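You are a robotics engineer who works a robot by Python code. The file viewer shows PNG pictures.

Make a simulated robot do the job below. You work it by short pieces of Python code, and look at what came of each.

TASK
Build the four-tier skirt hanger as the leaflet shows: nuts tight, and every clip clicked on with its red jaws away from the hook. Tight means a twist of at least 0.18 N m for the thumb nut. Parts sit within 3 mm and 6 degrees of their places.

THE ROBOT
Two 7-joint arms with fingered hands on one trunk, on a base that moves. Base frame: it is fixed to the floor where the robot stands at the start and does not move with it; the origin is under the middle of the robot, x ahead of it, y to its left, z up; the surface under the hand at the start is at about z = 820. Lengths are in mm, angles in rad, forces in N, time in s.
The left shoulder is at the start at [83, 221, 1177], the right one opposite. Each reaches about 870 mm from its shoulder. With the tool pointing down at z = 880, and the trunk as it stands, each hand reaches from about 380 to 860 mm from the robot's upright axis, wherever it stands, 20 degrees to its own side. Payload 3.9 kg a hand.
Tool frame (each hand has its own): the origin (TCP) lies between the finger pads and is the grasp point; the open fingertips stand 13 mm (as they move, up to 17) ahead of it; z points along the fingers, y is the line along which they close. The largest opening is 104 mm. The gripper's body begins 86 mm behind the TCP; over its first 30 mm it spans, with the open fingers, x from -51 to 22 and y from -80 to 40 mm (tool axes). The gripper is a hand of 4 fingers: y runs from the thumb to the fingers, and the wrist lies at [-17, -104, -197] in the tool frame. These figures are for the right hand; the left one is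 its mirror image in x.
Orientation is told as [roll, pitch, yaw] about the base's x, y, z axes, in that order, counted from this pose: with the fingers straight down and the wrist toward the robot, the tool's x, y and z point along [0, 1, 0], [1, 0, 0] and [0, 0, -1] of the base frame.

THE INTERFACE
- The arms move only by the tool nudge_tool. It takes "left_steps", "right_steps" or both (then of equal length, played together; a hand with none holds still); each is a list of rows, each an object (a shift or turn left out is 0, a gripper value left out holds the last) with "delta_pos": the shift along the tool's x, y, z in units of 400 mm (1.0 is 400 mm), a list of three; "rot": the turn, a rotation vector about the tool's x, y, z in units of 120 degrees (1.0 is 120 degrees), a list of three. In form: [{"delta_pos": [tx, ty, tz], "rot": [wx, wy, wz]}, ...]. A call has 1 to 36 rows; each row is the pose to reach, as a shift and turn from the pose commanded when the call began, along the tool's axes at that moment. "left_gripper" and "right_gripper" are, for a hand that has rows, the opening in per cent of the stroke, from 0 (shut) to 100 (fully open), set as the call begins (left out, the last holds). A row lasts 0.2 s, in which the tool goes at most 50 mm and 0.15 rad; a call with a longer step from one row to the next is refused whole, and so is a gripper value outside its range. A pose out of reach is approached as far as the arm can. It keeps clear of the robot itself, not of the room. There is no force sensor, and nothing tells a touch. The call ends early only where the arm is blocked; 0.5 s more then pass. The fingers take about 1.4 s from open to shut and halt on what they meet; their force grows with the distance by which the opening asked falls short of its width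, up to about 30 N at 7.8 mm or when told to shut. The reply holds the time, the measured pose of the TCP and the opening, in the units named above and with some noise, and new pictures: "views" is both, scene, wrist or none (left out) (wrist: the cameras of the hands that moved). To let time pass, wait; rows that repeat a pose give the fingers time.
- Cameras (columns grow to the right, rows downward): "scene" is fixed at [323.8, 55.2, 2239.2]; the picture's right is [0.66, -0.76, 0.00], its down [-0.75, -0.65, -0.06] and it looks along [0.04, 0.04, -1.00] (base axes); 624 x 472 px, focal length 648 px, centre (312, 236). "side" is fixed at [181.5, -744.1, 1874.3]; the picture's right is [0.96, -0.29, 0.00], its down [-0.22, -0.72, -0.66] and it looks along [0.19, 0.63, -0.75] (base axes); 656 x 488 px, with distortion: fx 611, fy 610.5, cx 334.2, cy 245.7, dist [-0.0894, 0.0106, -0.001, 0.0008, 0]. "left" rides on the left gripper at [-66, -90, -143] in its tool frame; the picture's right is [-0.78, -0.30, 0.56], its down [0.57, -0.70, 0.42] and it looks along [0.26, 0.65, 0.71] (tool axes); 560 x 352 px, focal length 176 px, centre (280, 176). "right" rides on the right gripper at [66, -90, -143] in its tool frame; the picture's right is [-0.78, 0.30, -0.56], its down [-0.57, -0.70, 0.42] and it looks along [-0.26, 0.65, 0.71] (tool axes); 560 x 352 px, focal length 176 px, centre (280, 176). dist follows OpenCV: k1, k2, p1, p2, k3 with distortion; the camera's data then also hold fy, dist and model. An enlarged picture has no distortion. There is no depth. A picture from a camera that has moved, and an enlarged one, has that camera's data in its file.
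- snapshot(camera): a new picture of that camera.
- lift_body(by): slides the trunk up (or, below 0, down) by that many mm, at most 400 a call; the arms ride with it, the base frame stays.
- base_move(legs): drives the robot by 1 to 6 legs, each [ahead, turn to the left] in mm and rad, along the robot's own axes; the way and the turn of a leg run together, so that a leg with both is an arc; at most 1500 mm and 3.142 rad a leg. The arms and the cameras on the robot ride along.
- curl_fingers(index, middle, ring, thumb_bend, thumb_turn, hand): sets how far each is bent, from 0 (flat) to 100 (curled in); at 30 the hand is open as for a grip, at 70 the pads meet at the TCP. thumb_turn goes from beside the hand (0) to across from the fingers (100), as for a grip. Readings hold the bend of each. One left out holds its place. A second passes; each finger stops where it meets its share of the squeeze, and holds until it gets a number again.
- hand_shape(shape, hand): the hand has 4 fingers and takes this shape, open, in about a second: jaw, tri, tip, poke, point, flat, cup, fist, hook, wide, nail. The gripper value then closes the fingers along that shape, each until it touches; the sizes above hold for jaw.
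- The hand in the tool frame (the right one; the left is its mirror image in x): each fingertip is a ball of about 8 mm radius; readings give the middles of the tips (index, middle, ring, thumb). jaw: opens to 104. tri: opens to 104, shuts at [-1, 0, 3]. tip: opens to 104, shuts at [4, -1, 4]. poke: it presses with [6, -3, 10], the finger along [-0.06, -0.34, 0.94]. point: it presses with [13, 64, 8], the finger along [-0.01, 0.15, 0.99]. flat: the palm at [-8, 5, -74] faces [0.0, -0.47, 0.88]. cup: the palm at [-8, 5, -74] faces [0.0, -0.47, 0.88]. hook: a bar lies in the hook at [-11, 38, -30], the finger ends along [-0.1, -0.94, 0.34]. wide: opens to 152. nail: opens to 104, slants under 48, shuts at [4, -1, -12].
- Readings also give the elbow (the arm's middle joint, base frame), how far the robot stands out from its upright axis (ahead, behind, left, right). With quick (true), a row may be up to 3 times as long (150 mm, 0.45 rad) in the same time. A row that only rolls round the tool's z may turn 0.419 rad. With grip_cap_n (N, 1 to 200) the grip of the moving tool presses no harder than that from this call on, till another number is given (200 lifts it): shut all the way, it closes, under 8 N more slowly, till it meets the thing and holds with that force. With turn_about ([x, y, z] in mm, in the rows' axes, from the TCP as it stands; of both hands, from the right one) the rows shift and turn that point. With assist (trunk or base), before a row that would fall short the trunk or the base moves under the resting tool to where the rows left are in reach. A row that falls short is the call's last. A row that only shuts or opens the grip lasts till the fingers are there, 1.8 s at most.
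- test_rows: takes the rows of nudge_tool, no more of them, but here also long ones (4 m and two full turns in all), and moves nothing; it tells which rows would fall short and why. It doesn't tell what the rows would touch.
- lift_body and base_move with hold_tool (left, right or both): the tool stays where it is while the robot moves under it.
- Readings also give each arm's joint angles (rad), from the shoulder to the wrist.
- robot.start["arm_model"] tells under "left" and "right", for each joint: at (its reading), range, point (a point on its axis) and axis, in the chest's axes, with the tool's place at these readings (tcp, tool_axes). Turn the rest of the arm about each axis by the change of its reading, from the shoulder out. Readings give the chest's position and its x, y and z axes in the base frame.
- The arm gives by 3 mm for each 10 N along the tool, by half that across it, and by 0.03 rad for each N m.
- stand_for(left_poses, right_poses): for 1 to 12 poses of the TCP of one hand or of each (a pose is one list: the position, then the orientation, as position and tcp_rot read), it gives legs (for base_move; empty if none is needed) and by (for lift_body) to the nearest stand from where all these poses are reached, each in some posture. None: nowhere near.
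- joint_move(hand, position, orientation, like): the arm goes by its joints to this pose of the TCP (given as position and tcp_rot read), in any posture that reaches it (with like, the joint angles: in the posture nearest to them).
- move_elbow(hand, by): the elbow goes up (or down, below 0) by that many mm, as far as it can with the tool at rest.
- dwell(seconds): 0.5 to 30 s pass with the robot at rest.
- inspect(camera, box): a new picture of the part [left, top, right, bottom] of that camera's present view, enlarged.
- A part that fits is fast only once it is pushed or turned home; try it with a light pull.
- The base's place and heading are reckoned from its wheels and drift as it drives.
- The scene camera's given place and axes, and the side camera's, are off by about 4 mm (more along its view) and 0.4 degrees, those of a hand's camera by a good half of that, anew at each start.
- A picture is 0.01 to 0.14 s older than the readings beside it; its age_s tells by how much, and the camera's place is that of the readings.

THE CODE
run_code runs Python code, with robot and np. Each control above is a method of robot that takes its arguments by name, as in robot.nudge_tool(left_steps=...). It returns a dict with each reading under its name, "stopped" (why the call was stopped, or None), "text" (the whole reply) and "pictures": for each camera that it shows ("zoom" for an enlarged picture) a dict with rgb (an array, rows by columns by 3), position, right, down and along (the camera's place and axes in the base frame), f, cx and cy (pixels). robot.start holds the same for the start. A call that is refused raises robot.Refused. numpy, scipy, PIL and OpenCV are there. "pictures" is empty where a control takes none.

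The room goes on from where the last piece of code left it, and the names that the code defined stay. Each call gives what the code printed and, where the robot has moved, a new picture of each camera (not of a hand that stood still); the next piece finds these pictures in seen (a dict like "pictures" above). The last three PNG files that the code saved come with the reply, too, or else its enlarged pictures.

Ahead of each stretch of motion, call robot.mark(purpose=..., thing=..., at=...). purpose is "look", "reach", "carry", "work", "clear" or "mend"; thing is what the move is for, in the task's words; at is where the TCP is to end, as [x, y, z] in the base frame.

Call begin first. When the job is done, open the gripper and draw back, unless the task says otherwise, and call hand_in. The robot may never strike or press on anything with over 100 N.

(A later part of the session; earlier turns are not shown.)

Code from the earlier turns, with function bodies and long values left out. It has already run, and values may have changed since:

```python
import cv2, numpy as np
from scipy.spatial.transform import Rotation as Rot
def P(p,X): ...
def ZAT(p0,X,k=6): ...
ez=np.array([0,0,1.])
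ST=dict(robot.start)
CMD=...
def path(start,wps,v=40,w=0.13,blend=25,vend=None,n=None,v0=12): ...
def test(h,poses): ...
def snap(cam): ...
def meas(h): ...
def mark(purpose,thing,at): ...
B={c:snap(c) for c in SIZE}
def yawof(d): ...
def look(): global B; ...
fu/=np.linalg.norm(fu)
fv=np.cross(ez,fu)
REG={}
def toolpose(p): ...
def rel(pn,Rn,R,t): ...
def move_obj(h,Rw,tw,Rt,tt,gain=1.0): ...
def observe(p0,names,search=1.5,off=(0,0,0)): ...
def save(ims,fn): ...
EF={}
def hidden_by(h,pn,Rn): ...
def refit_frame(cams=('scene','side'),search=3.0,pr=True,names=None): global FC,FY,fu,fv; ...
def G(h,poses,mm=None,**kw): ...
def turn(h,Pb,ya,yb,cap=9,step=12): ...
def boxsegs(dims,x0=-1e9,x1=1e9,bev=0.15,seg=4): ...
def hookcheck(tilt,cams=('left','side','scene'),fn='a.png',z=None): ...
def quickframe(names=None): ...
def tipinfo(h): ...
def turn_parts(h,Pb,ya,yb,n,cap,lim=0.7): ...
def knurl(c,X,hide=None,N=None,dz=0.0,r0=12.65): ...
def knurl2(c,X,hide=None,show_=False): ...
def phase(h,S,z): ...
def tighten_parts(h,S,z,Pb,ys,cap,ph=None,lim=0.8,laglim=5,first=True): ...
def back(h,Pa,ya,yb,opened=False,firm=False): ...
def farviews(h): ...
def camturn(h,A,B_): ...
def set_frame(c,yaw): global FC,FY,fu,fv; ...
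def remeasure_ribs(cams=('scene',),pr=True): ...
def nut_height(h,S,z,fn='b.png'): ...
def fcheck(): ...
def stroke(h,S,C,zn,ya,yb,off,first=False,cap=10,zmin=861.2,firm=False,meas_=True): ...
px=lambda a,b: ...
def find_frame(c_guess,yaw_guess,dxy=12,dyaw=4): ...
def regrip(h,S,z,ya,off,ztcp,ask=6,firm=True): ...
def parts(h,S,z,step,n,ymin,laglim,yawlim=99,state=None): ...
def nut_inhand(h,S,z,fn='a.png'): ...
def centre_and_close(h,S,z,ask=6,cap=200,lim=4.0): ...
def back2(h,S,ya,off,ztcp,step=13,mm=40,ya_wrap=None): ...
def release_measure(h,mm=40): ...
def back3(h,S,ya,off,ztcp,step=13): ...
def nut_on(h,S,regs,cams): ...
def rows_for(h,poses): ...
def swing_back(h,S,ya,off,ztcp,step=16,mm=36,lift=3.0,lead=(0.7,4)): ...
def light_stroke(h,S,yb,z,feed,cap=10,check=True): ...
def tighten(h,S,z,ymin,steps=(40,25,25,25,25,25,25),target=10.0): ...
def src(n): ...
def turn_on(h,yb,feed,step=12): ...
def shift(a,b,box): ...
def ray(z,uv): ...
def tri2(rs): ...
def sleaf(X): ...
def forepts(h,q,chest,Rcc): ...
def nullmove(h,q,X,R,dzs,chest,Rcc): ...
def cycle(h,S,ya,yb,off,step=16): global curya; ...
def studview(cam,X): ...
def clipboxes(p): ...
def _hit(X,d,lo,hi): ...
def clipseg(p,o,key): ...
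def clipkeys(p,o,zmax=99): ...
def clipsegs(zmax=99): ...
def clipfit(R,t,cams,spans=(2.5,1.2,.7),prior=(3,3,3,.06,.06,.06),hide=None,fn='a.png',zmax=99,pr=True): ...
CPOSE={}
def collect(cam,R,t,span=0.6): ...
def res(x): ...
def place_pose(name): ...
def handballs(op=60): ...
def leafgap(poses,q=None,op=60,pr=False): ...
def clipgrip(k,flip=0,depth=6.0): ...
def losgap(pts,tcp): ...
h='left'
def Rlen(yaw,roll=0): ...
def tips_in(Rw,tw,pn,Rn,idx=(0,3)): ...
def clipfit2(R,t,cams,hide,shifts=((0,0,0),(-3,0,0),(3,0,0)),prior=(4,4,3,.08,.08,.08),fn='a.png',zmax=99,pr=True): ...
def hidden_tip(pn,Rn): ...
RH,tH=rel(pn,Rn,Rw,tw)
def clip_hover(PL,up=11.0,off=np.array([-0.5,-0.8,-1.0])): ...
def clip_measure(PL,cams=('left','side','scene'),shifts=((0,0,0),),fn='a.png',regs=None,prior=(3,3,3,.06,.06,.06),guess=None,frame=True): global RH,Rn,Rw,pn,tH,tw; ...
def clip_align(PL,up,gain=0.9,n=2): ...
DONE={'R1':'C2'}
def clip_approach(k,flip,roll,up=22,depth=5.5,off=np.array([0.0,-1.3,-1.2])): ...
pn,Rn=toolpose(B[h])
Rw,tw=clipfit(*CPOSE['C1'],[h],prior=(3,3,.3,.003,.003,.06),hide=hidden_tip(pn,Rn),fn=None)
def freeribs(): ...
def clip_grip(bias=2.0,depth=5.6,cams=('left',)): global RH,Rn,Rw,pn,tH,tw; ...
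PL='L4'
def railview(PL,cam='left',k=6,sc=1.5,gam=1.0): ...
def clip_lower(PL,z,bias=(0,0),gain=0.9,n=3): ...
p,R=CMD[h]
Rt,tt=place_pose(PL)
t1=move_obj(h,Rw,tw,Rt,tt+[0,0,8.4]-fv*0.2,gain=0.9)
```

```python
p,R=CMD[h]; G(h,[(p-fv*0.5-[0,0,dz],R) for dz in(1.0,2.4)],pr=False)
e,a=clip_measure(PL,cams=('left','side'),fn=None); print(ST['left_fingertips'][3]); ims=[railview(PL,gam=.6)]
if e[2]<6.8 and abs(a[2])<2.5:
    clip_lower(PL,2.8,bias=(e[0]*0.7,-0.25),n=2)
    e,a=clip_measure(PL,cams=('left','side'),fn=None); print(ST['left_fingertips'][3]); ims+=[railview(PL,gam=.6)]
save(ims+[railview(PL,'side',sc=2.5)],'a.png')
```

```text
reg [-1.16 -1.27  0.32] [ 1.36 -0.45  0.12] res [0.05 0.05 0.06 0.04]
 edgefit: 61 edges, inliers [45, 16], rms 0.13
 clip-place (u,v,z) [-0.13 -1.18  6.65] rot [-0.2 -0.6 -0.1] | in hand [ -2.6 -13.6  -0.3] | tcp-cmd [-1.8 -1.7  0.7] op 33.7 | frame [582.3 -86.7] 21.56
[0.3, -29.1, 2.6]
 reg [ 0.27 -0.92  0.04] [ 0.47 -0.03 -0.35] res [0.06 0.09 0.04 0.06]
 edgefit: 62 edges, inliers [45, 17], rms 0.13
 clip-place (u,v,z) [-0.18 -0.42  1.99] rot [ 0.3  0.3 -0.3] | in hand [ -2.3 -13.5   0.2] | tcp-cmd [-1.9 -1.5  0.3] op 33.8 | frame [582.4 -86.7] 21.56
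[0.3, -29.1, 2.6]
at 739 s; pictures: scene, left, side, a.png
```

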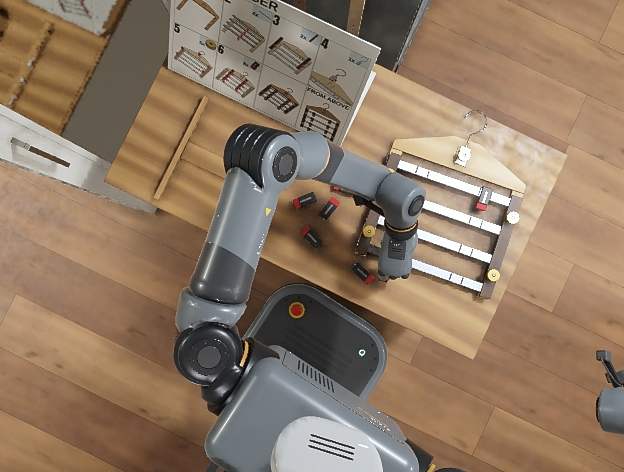

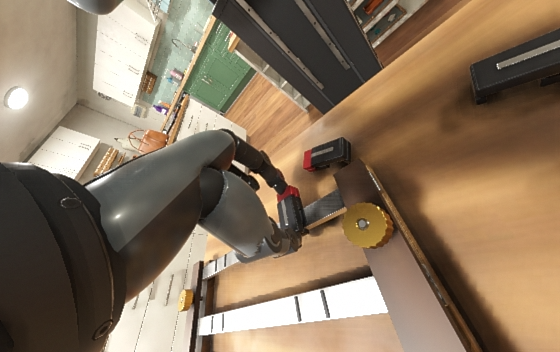

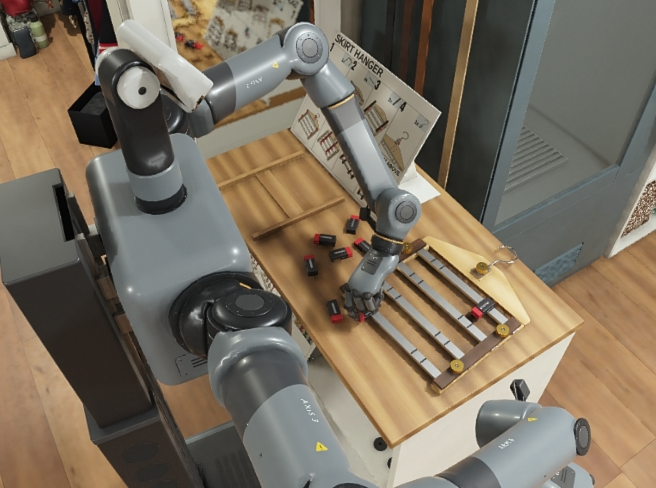

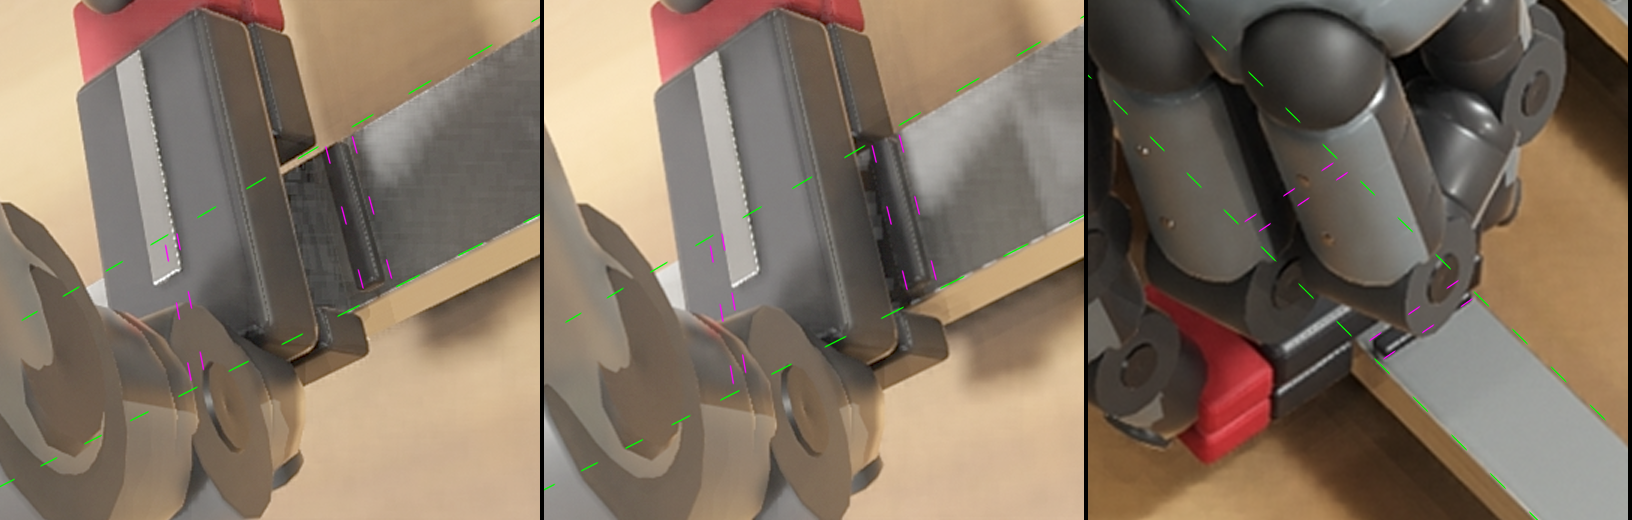

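```python
p,R=CMD[h]; G(h,[(p+fv*0.3-[0,0,dz],R) for dz in(1.5,3.0)],pr=False)
e,a=clip_measure(PL,cams=('left','side'),fn=None); print(ST['left_fingertips'][3]); ims=[railview(PL,gam=.6)]
if e[2]<0.8 and abs(a[0])<2:
    p,R=CMD[h]; G(h,[(p+fv*0.3*dz/6-[0,0,dz],R) for dz in(3,6,6)],0,grip_cap_n=25,pr=False)
    e,a=clip_measure(PL,cams=('left','side'),fn=None); print(ST['left_fingertips'][3],meas(h)[0]-CMD[h][0]); ims+=[railview(PL,gam=.6)]
save(ims+[railview(PL,'side',sc=2.5)],'a.png')
```

```text
reg [-1.35 -1.62  0.59] [ 0.67 -0.2  -0.58] res [0.11 0.15 1.82 0.09 0.14]
 edgefit: 61 edges, inliers [44, 17], rms 0.12
 clip-place (u,v,z) [-0.35 -0.31  1.44] rot [-0.4  0.1 -0.6] | in hand [ -2.  -13.3   0.3] | tcp-cmd [-2.1 -1.3  2.8] op 33.8 | frame [582.3 -86.7] 21.57
[0.3, -29.1, 2.6]
at 739 s; pictures: scene, side, a.png
```

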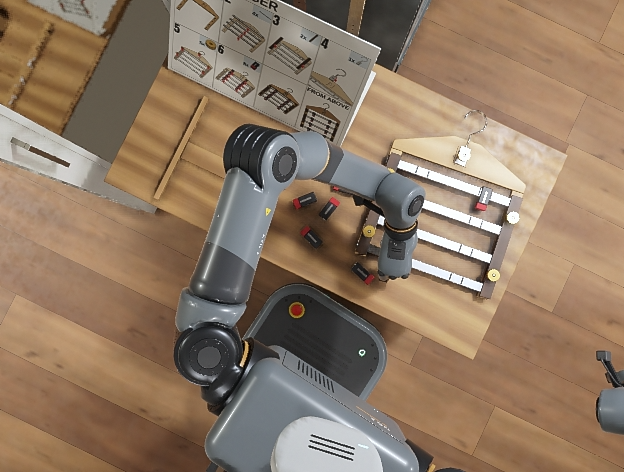

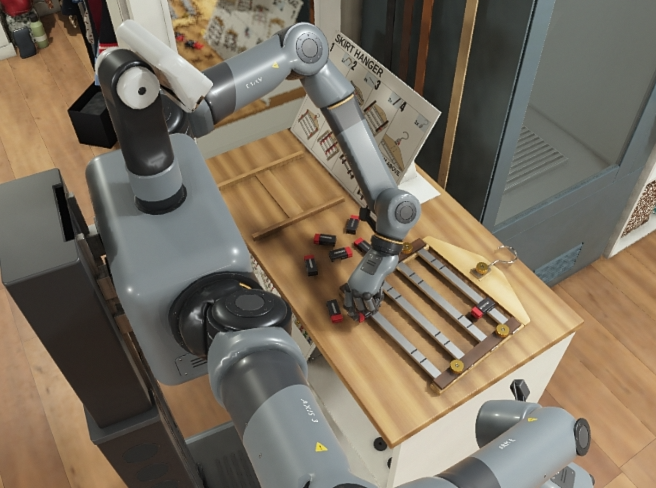

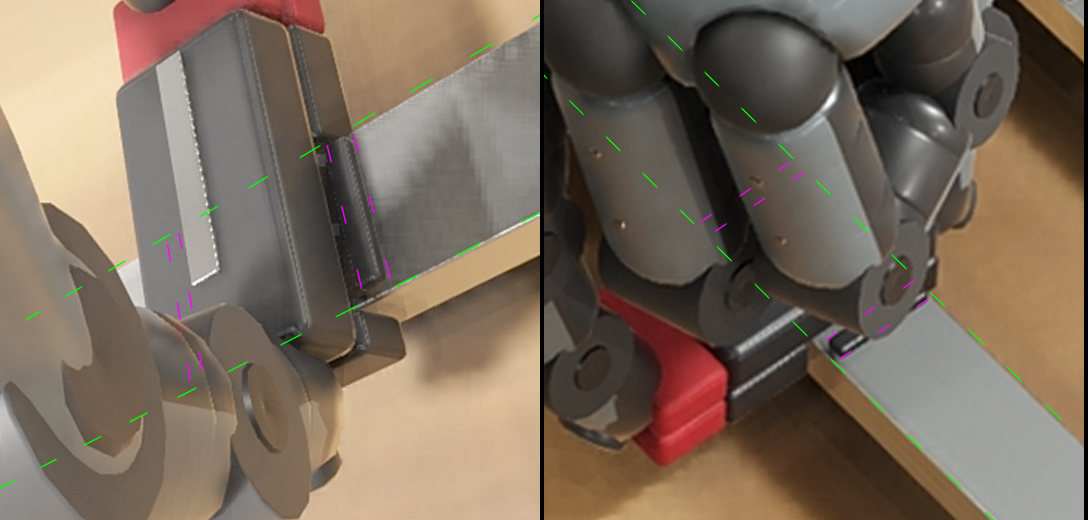

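```python
print(tips_in(Rw,tw,pn,Rn).round(1))
p,R=CMD[h]; G(h,[(p,R),(p,R)],43,grip_cap_n=200,pr=False)
e,a=clip_measure(PL,cams=('left','side'),fn=None,shifts=((0,0,0),(-1.5,0,0),(1.5,0,0),(0,0,-2))); print(tips_in(Rw,tw,pn,Rn).round(1),ST['left_fingertips'][3],meas(h)[0]-CMD[h][0])
save(EF['ims']+[railview(PL,gam=.6),railview(PL,'side',sc=2.5)],'a.png')
```

```text
[[-37.5   0.3   3.1]
 [ 15.9  -0.1   2.6]]
 reg [-0.96 -1.75 -0.92] [ 1.77 -0.44 -0.07] res [0.08 0.15 0.07 0.08]
 edgefit: 61 edges, inliers [47, 14], rms 0.14
 clip-place (u,v,z) [-0.74 -0.51  2.04] rot [ 1.1 -2.5  0.2] | in hand [ -1.5 -12.5  -1.7] | tcp-cmd [-1.7 -1.3  1.3] op 43.5 | frame [582.3 -86.7] 21.57
[[-41.6   1.    4. ]
 [ 19.8   0.5   5.9]] [1.1, -32.4, 2.9] [-1.07 -1.71  1.08]
at 741 s; pictures: scene, left, side, a.png
```

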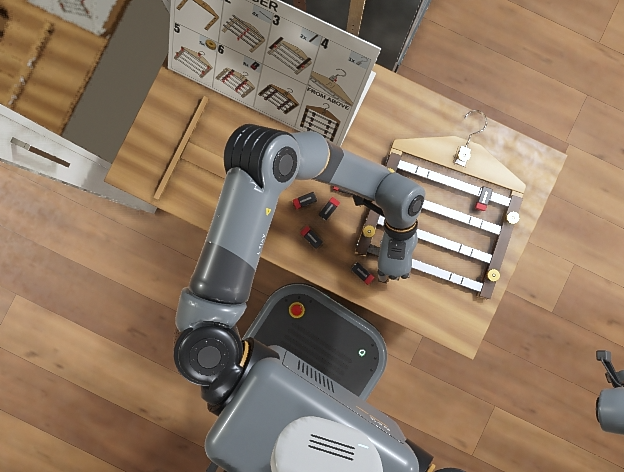

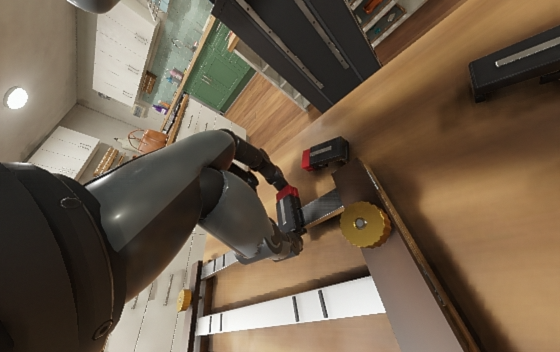

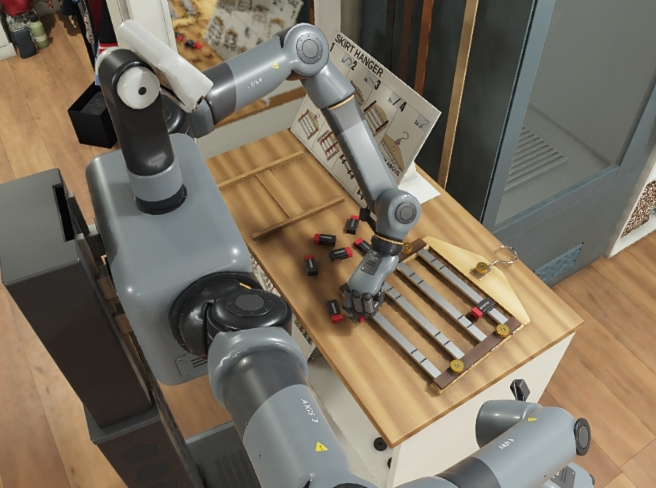

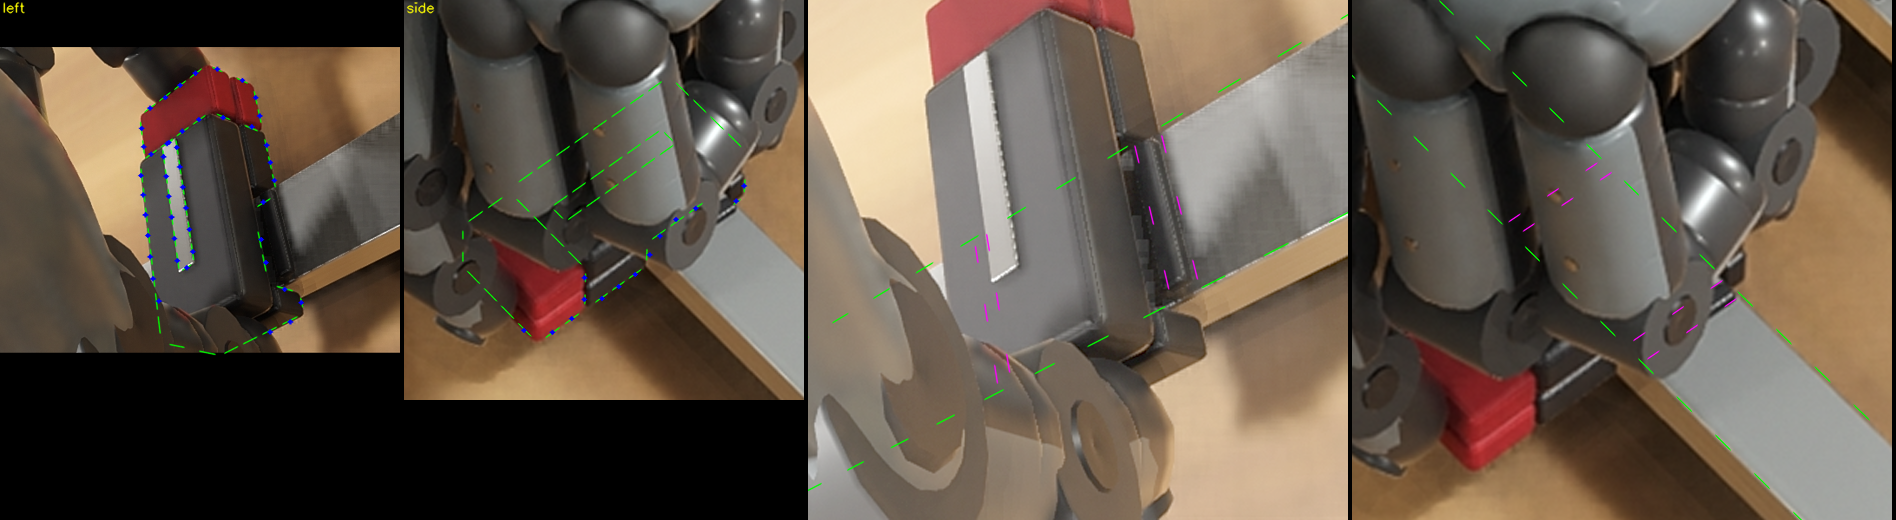

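```python
ims=[]
for i,dz in enumerate((2.5,2.5)):
    p,R=CMD[h]; G(h,[(p-[0,0,dz]+(fu*0.4+fv*0.3)*(i==0),R)],pr=False)
    e,a=clip_measure(PL,cams=('left','side'),fn=None); print('  ',tips_in(Rw,tw,pn,Rn).round(1).tolist(),ST['left_fingertips'][3],meas(h)[0]-CMD[h][0]); ims.append(railview(PL,gam=.6))
    if abs(a[0])>2.5 or abs(a[2])>2.5: break
save(ims+[railview(PL,'side',sc=2.5)],'a.png')
```

```text
reg [-1.14 -1.92  1.1 ] [ 0.24 -0.18 -0.64] res [0.02 0.11 0.05 0.06]
 edgefit: 59 edges, inliers [45, 14], rms 0.14
 clip-place (u,v,z) [-0.41 -0.08  1.86] rot [ 0.3 -0.4  0.1] | in hand [ -1.7 -12.4  -3.7] | tcp-cmd [-1.6 -1.7  1.7] op 43.0 | frame [582.3 -86.7] 21.57
   [[-41.9, 2.1, 7.9], [19.2, -0.5, 7.5]] [-0.6, -31.9, 3.0] [-1.73 -1.14  0.68]
 reg [-2.14 -0.21  1.05] [ 0.86 -0.55  0.26] res [0.17 0.23 1.55 0.21 0.27]
 edgefit: 59 edges, inliers [45, 14], rms 0.19
 clip-place (u,v,z) [-0.99  0.13  0.92] rot [-0.1  0.2 -0.4] | in hand [ -0.3 -10.8  -4.1] | tcp-cmd [-1.6  0.2  2.5] op 45.6 | frame [582.2 -86.7] 21.56
   [[-40.3, 0.7, 7.5], [19.4, -1.8, 7.3]] [-0.1, -30.6, 2.4] [-0.23  0.56  1.18]
at 742 s; pictures: scene, left, side, a.png
```

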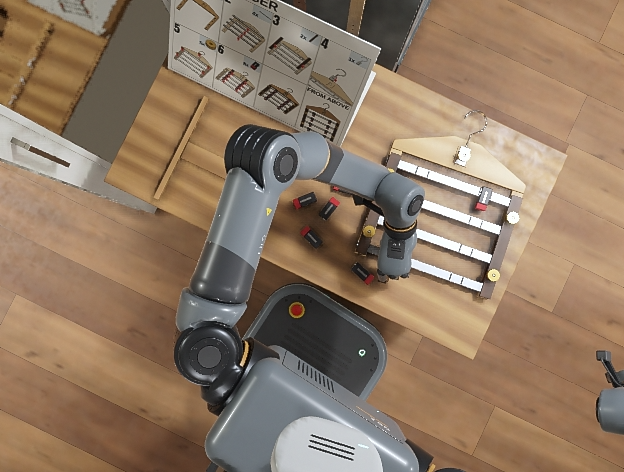

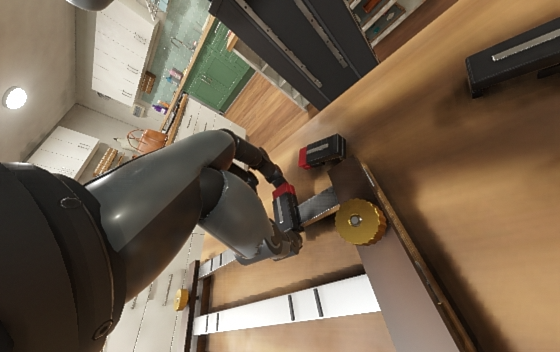

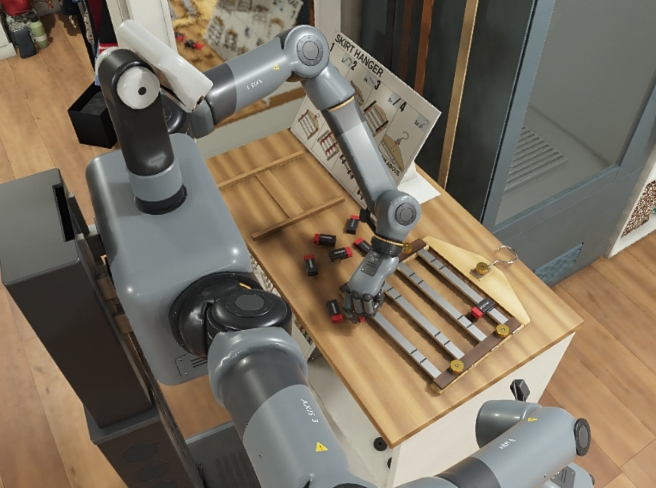

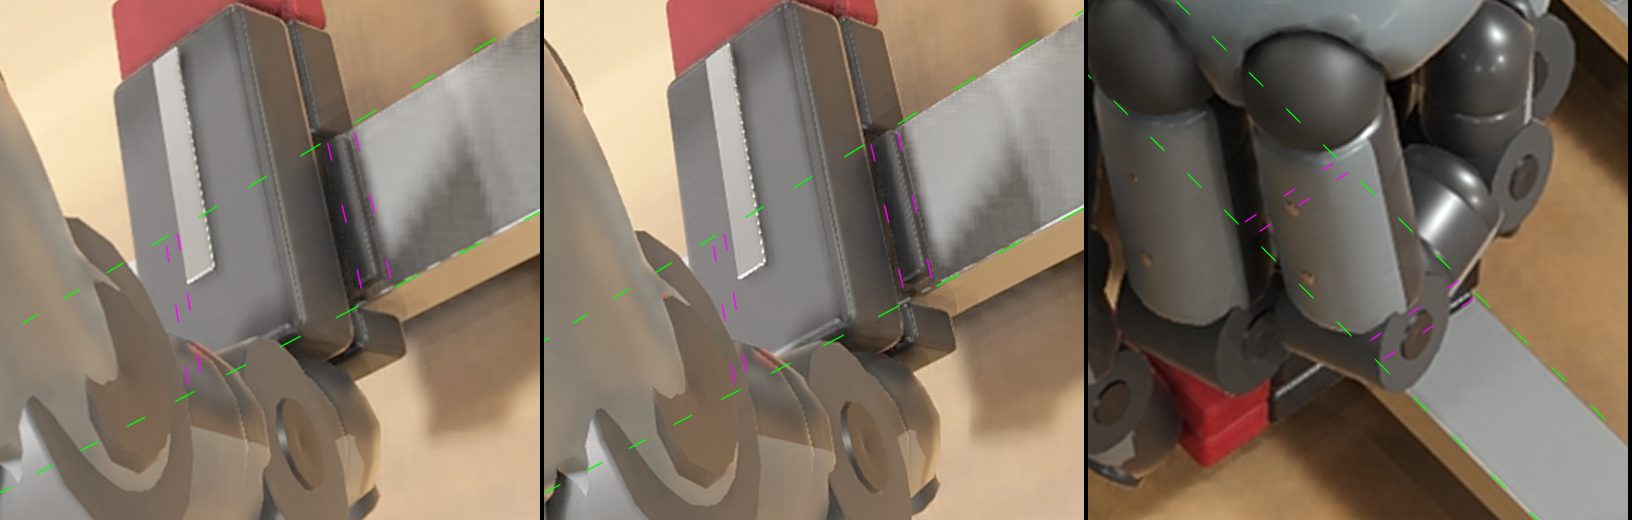

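```python
def relview(PL):
    """hand camera picture of the slot, cut round the clip itself"""
    z=ZAT(B[h],tw+Rw@np.array([0,0,7.]),k=6); u,v=P(z,tw+Rw@np.array([0,0,7.])); A=np.array([[1.6,0,270-1.6*u],[0,1.6,260-1.6*v]])
    return (255*(cv2.warpAffine(z['rgb'],A,(540,520),flags=cv2.INTER_CUBIC)/255.)**0.6).astype(np.uint8)
def inhand_only(shifts=((0,0,0),)):
    global Rw,tw,RH,tH,pn,Rn
    B[h]=snap(h); REG.pop(h,None); pn,Rn=toolpose(B[h]); hide=hidden_tip(pn,Rn) if ST['left_shape']=='tip' else hidden_by(h,pn,Rn)
    Rw,tw=clipfit2(Rn@RH,pn+Rn@tH,[h],hide,shifts=shifts,fn=None,pr=False); RH,tH=rel(pn,Rn,Rw,tw)
p,R=CMD[h]; G(h,[(p-[0,0,dz],R) for dz in(2,4,4)],38,pr=False)
inhand_only(((0,0,0),(0,0,-2))); print('pressed',(meas(h)[0]-CMD[h][0]).round(1),tH.round(1),ST['left_opening'],tips_in(Rw,tw,pn,Rn).round(1).tolist()); ims=[relview(PL)]
give=pn[2]-CMD[h][0][2]; print(give)
p,R=CMD[h]; up=give+3.8; G(h,[(p+[0,0,up*s],R) for s in(.45,.8,1,1)],pr=False)
inhand_only(((0,0,0),(0,0,2))); print('pulled',(meas(h)[0]-CMD[h][0]).round(1),(pn-CMD[h][0]).round(1),tH.round(1),ST['left_opening']); ims+=[relview(PL)]
save(ims,'a.png')
```

```text
pressed [-1.3 -0.2  2.5] [ -0.4 -12.5  -7.1] 40.9 [[-40.3, 0.9, 10.5], [17.8, 1.5, 9.8]]
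3.372526476767689
pulled [-0.8 -0.3 -0.5] [-0.6  1.2 -1.6] [ -1.4 -12.9  -5.5] 41.2
at 744 s; pictures: scene, left, side, a.png
```

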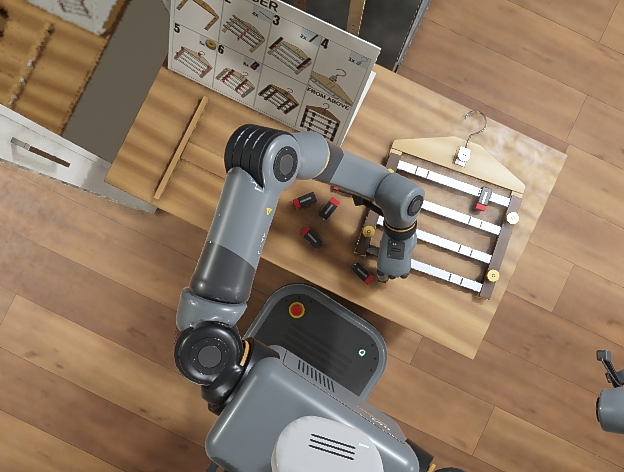

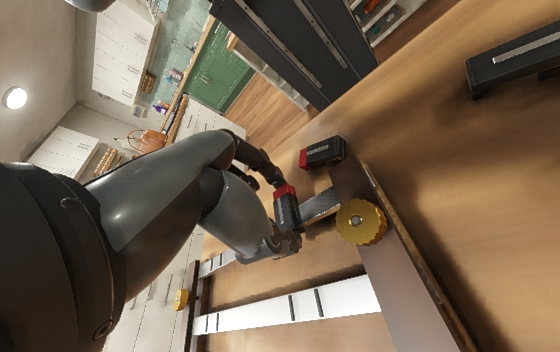

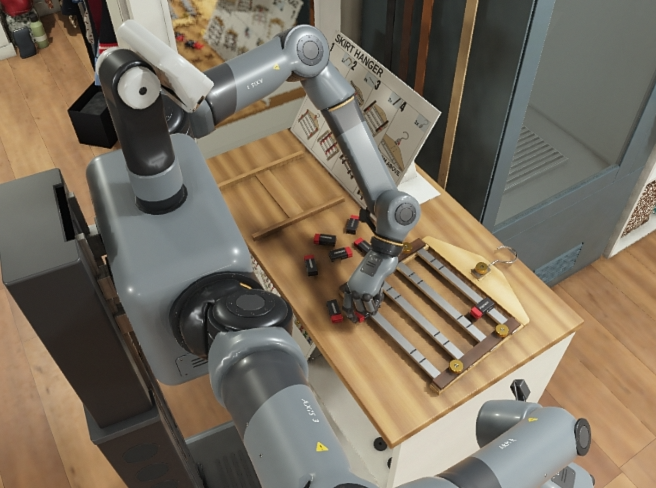

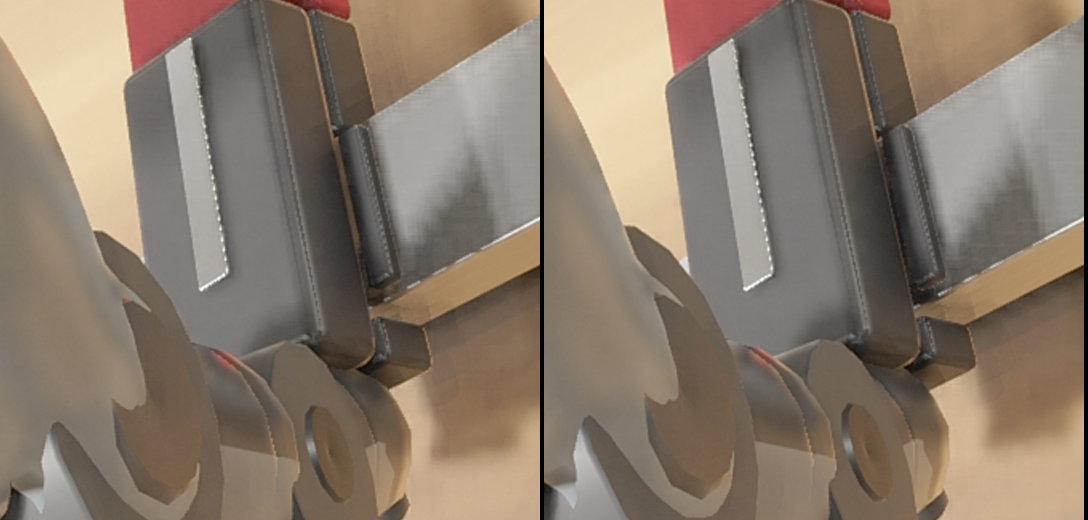

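```python
p,R=CMD[h]; G(h,[(p+[0,0,dz],R) for dz in(2,3.2,3.2)],pr=False)
z0=tw[2]; inhand_only(((0,0,0),(0,0,2))); print('pulled',(meas(h)[0]-CMD[h][0]).round(1),(pn-CMD[h][0]).round(1),tH.round(1),ST['left_opening'],'clip rose',tw[2]-z0)
save([ims[0],relview(PL)],'a.png')
```

```text
pulled [-2.1 -1.4  0. ] [-0.7  0.1 -0.3] [ -1.6 -13.   -5.4] 41.2 clip rose 4.433720819985183
at 745 s; pictures: scene, left, side, a.png
```

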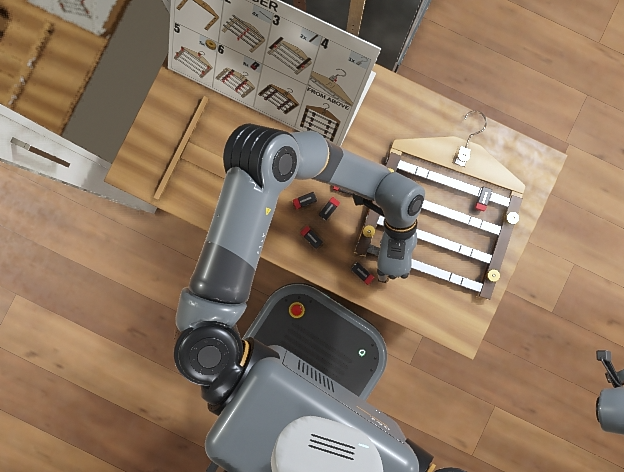

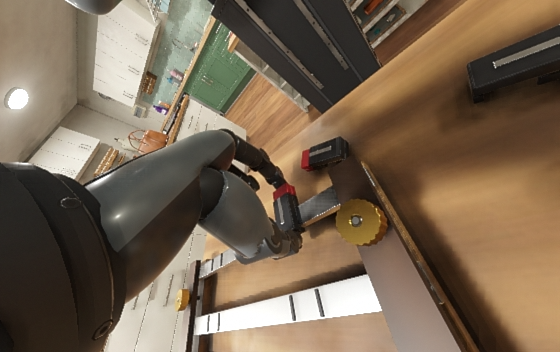

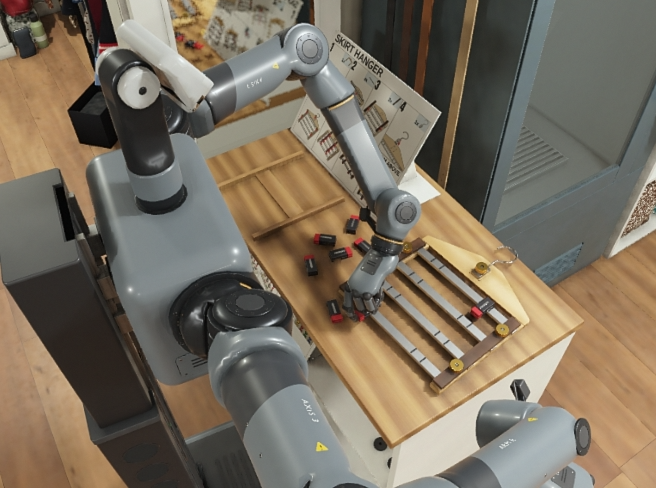

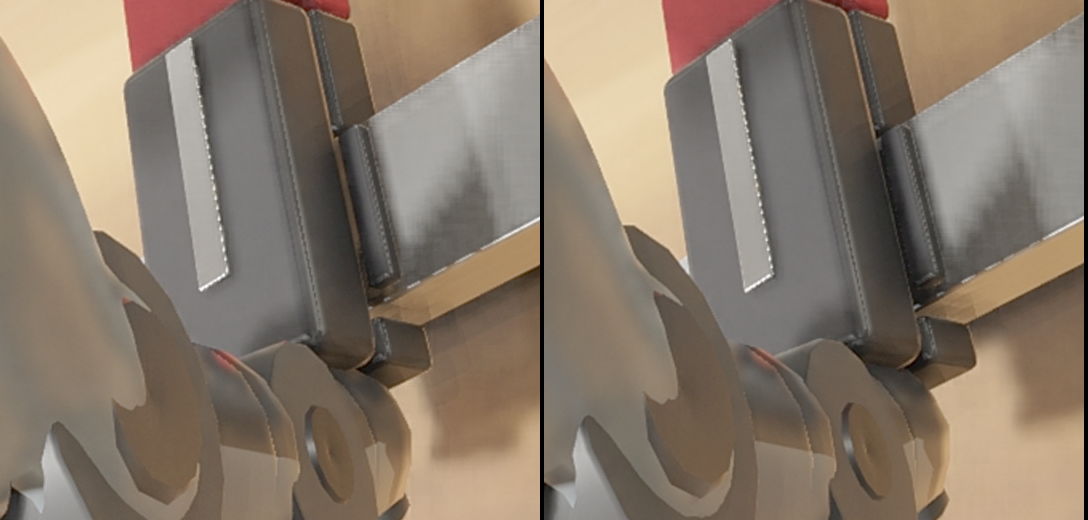

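```python
DONE['L4']='C1'; RIBS=freeribs()
p,R=CMD[h]; low=[(p-[0,0,2.2],R),(p-[0,0,4.3],R)]; pl=low[-1][0]
for roll in(0,8,15):
    ta=clip_approach('C3',0,roll,off=np.array([-1.5,-0.8,-0.8]),depth=6.2)
    rel_=[(pl,R),(pl+[0,0,1],R)]
    ps=rel_+path(rel_[-1],[(pl+[0,0,55],R),(ta[0]+[-12,-40,50],ta[1]),(ta[0]+[0,0,14],ta[1]),ta],v=42,blend=20,vend=6,v0=7)
    o,q_=leafgap(ps+[(ta[0]-[0,0,22],ta[1])],op=62); print(roll,len(ps),'hand',o[:,0].min().round(),o[o[:,0].argmin(),1],'fore',o[:,2].min().round(),o[:,3].min().round(2),q_.round(2))
```

```text
0 14 hand 14.0 9.0 fore 36.0 0.3 [ 1.36  1.14 -2.13  1.37 -0.44  1.05  0.83]
8 14 hand 15.0 9.0 fore 53.0 0.3 [ 1.34  1.23 -2.13  1.45 -0.38  0.95  0.67]
15 14 hand 16.0 9.0 fore 67.0 0.3 [ 1.31  1.29 -2.12  1.52 -0.3   0.89  0.51]
at 745 s; pictures: none, as the robot has not moved
```

```python
ROLL=8; ta=clip_approach('C3',0,ROLL,off=np.array([-1.5,-0.8,-0.8]),depth=6.2)
ps=rel_+path(rel_[-1],[(pl+[0,0,55],R),(ta[0]+[-12,-40,50],ta[1]),(ta[0]+[0,0,14],ta[1]),ta],v=42,blend=20,vend=6,v0=7)
mark('clear','clip',pl+[0,0,55]); G(h,low,pr=False); G(h,ps[:5],61,pr=False)
mark('reach','clip',ta[0]-[0,0,22]); G(h,ps[5:])
def seat_check(names,cams=('scene','side')):
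    ims=[]
    for nm in names:
        Rt,tt=place_pose(nm); R_,t_=clipfit(Rt,tt,list(cams),fn=None,prior=(2,2,2,.05,.05,.05),pr=False); ims+=EF['ims']
        print(nm,((t_-tt)@np.c_[fu,fv,ez]).round(2),np.degrees(Rot.from_matrix(R_@Rt.T).as_rotvec()@np.c_[fu,fv,ez]).round(1),EF['n'])
    return ims
look(); refit_frame(names=RIBS); ims=seat_check(['L4','R1'])[:2]
pn,Rn=toolpose(B[h]); Rw,tw=clipfit(*CPOSE['C3'],[h],prior=(3,3,.3,.003,.003,.06),hide=hidden_tip(pn,Rn),fn=None); print(tw-CPOSE['C3'][1],yawof(Rw[:,0]),tips_in(Rw,tw,pn,Rn).round(1))
save(ims+EF['ims'],'a.png')
```

```text
t=750.3 left [513.3 193.6 856. ] rpy [   7.79   -1.38 -113.16] | meas-cmd [-1.05  0.53 -1.57] mrad [-3.57  4.04 -3.96] | open 62.3
 frame moved [-1.25 -0.22  0.08] inliers 24/24 now [581.  -86.9] 21.64
L4 [ 0.06 -0.07  0.24] [ 0.6 -0.2  0. ] [43, 52]
R1 [ 0.15 -0.33  0.21] [ 0.2 -0.7 -0. ] [48, 52]
 edgefit: 40 edges, inliers [39], rms 0.14
[-0.78  0.64  0.03] -121.00263135933088 [[ 27.3  -1.7 -15. ]
 [-50.5  -0.8 -15.5]]
at 750 s; pictures: scene, left, side, a.png
```

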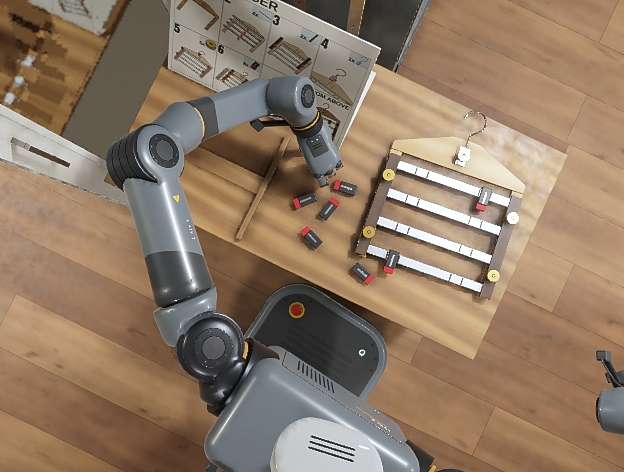

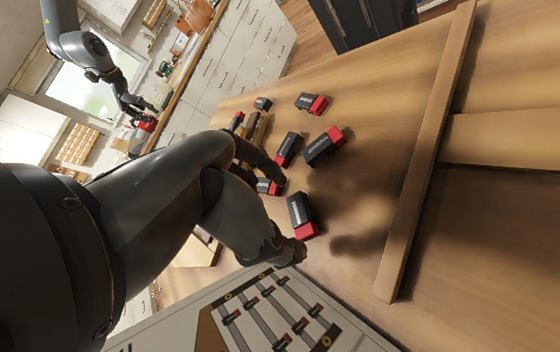

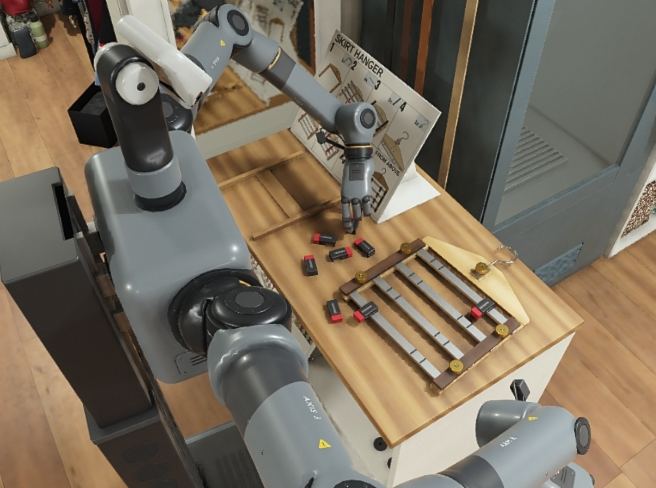

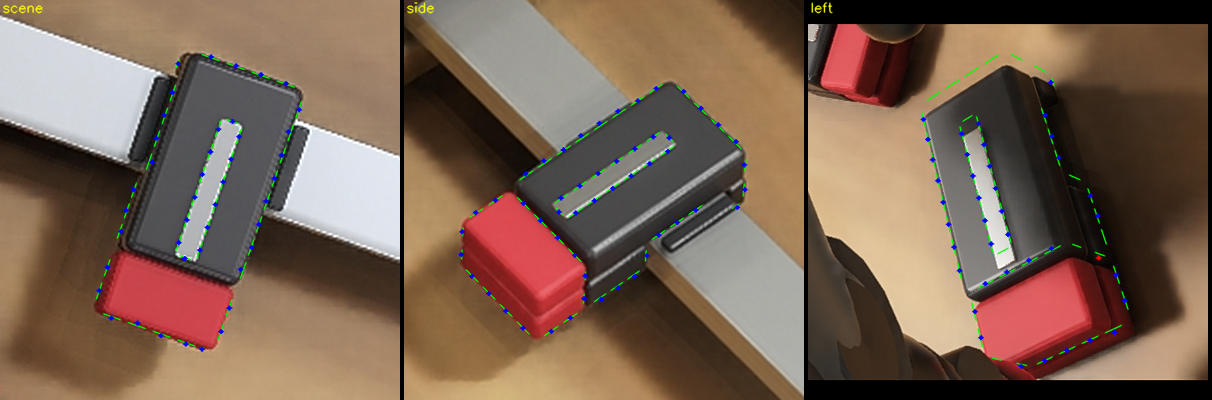

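```python
TAB=(4,4,.3,.003,.003,.06)
def clip_grip(bias=2.0,depth=6.3,cams=('left',),ask=34):
    global Rw,tw,RH,tH,pn,Rn
    tp=tips_in(Rw,tw,pn,Rn); sgn=np.sign(tp[0,0]-tp[1,0]); d=Rw@(np.array([-11.05+sgn*bias,0,depth])-tp.mean(0)); p,R=CMD[h]
    G(h,[(p+d*[s1,s1,s2],R) for s1,s2 in((.7,.25),(1,.6),(1,.88),(1,1))],pr=False)
    look(); pn,Rn=toolpose(B[h]); Rw,tw=clipfit2(Rw,tw,[h],hidden_tip(pn,Rn),shifts=((0,0,0),(-2.5,0,0),(2.5,0,0)),prior=TAB,fn=None,pr=False); tp=tips_in(Rw,tw,pn,Rn); print(' open tips',tp.round(1).tolist(),EF['n']); ims=list(EF['ims'])
    if np.abs(tp[:,1]).max()>3 or np.abs(tp[:,2]-depth).max()>2: save(ims,'a.png'); raise RuntimeError('tips off')
    G(h,[CMD[h]]*4,ask,grip_cap_n=200,pr=False)
    look(); pn,Rn=toolpose(B[h]); tp=tips_in(Rw,tw,pn,Rn); t0=tw+Rw[:,0]*(tp[:,0].mean()+11.05-sgn*1.0)+[0,0,1]
    Rw,tw=clipfit2(Rw,t0,list(cams),hidden_tip(pn,Rn),shifts=((0,0,0),(-2,0,0),(2,0,0)),fn=None); RH,tH=rel(pn,Rn,Rw,tw); save(ims+EF['ims'],'a.png')
    print(' held',tw.round(1),'yaw %.1f'%yawof(Rw[:,0]),'tilt',np.degrees(Rw[:2,2]).round(1),tips_in(Rw,tw,pn,Rn).round(1).tolist(),ST['left_opening'],tH.round(1))
Rw,tw=clipfit2(*CPOSE['C3'],[h],hidden_tip(pn,Rn),shifts=((0,0,0),(-3,0,0),(3,0,0)),prior=TAB,fn='b.png'); print(tw-CPOSE['C3'][1],yawof(Rw[:,0]),tips_in(Rw,tw,pn,Rn).round(1))
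assert EF['n'][0]>=46
clip_grip(bias=1.5)
```

```text
edgefit: 47 edges, inliers [47], rms 0.09
[ 0.6   2.64 -0.15] -120.77259821202632 [[ 29.7  -1.5 -15.2]
 [-48.   -0.9 -15.7]]
 open tips [[30.1, -0.2, 5.7], [-47.6, 0.5, 5.1]] [48]
 edgefit: 46 edges, inliers [46], rms 0.14
 held [502.9 189.3 836.9] yaw -121.2 tilt [0.4 1. ] [[19.6, 0.8, 5.2], [-41.5, 0.0, 5.1]] 39.7 [-5.2  8.1 -1.7]
at 753 s; pictures: scene, left, side, b.png, a.png
```

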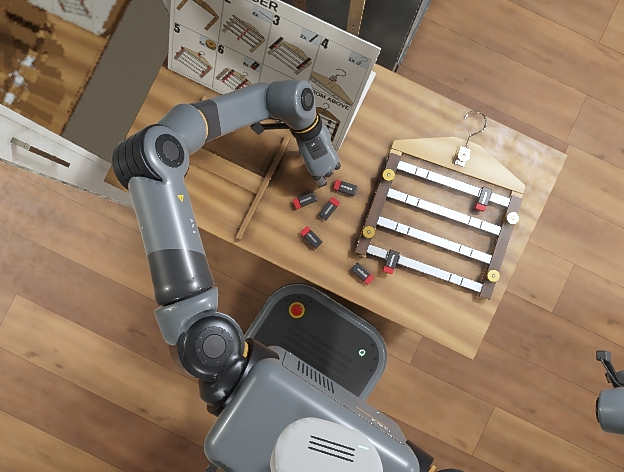

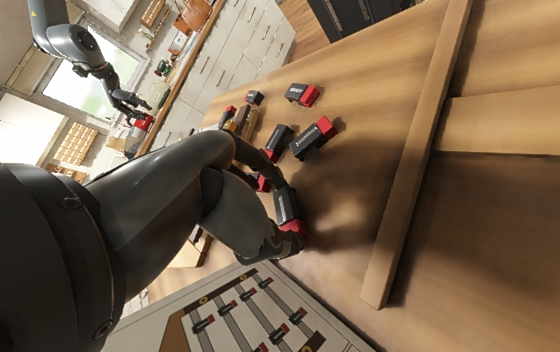

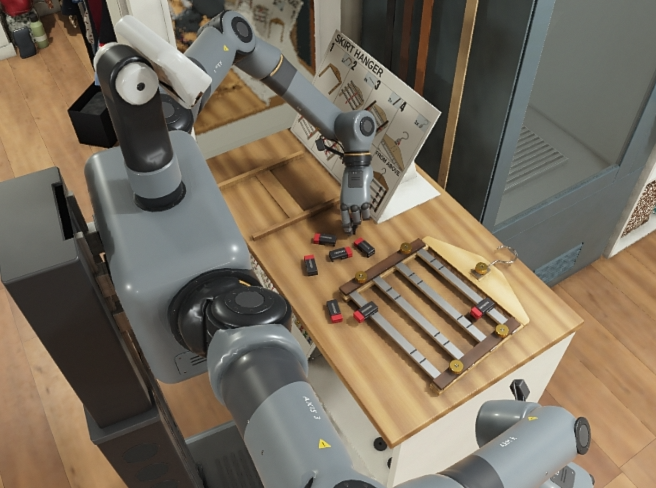

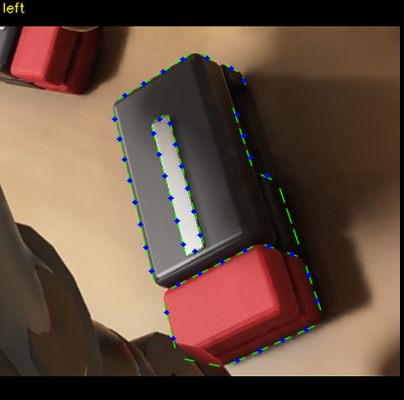

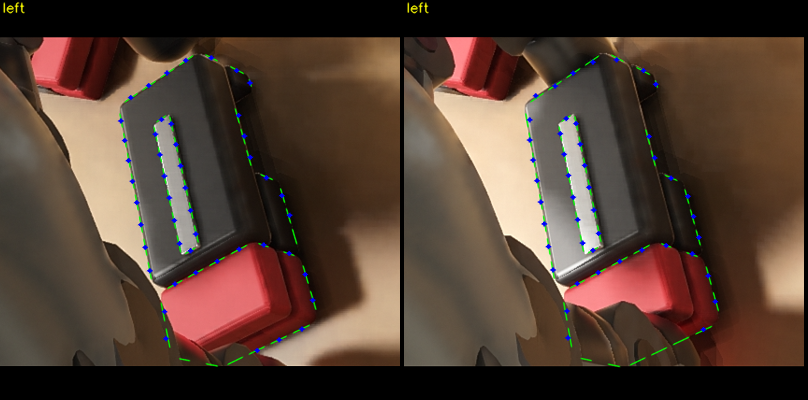

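```python
PL='R3'; th=clip_hover(PL,12,off=np.array([-1.2,-1.4,-0.6])); p0,R0_=CMD[h]
ps=path(CMD[h],[(p0+[-4,-4,55],R0_),(np.array([545,70,905.]),Rlen(-85,ROLL)),(np.array([590,-40,905.]),Rlen(-35,ROLL)),(th[0]+[3,12,35],Rlen(15,ROLL)),(th[0]+[0,0,10],th[1]),th],v=42,w=0.14,blend=20,vend=5,v0=7)
o,q_=leafgap(ps,op=50); print(len(ps),o[:,0].min().round(),o[:,2].min().round(),o[:,3].min().round(2),q_.round(2)); t_=test(h,ps)['text']; print(t_[:100])
assert 'every row' in t_ and o[:,0].min()>12 and o[:,2].min()>25
mark('carry','clip',th[0]-[0,0,12])
G(h,ps+[ps[-1]])
e,a=clip_measure(PL,shifts=((0,0,0),(-2,0,0),(2,0,0)),fn=None); save(EF['ims']+[railview(PL)],'a.png'); print([o['name'] for o in observe(B[h],RIBS,3.0)],tips_in(Rw,tw,pn,Rn).round(1).tolist())
R_,t_=clipfit(Rw,tw,[h],hide=hidden_tip(pn,Rn),fn=None,spans=(.9,.6)); print('hand only - all',(t_-tw)@np.c_[fu,fv,ez])
```

```text
23 26.0 61.0 0.14 [ 1.71  0.08 -1.99  1.63  1.15 -1.39  2.39]
every row is in reach
left fingertips at the last pose, as now bent (base frame): [[595.0, -158.0, 8
t=758.4 left [ 567.3 -163.7  858.7] rpy [ 8.08 -2.01 29.45] | meas-cmd [-1.49 -0.09 -1.1 ] mrad [-0.68  6.32 -2.83] | open 33.3
 reg [0.66 0.22 0.23] [-1.87  0.07 -0.58] res [0.48 0.23 0.05 0.03 0.01]
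 edgefit: 25 edges, inliers [18, 7, 0], rms 0.20
 clip-place (u,v,z) [ 2.84  2.44 10.04] rot [13.1  0.8  4.9] | in hand [-3.3 11.5  2.2] | tcp-cmd [-1.3 -1.9  0.9] op 33.3 | frame [581.  -86.9] 21.63
['B2d', 'B3c', 'B3d', 'B4c', 'B4d'] [[12.7, 4.3, 1.6], [-37.3, -0.4, 1.9]]
 edgefit: 20 edges, inliers [20], rms 0.15
hand only - all [-1.66 -2.1   2.64]
at 758 s; pictures: scene, left, side, a.png
```

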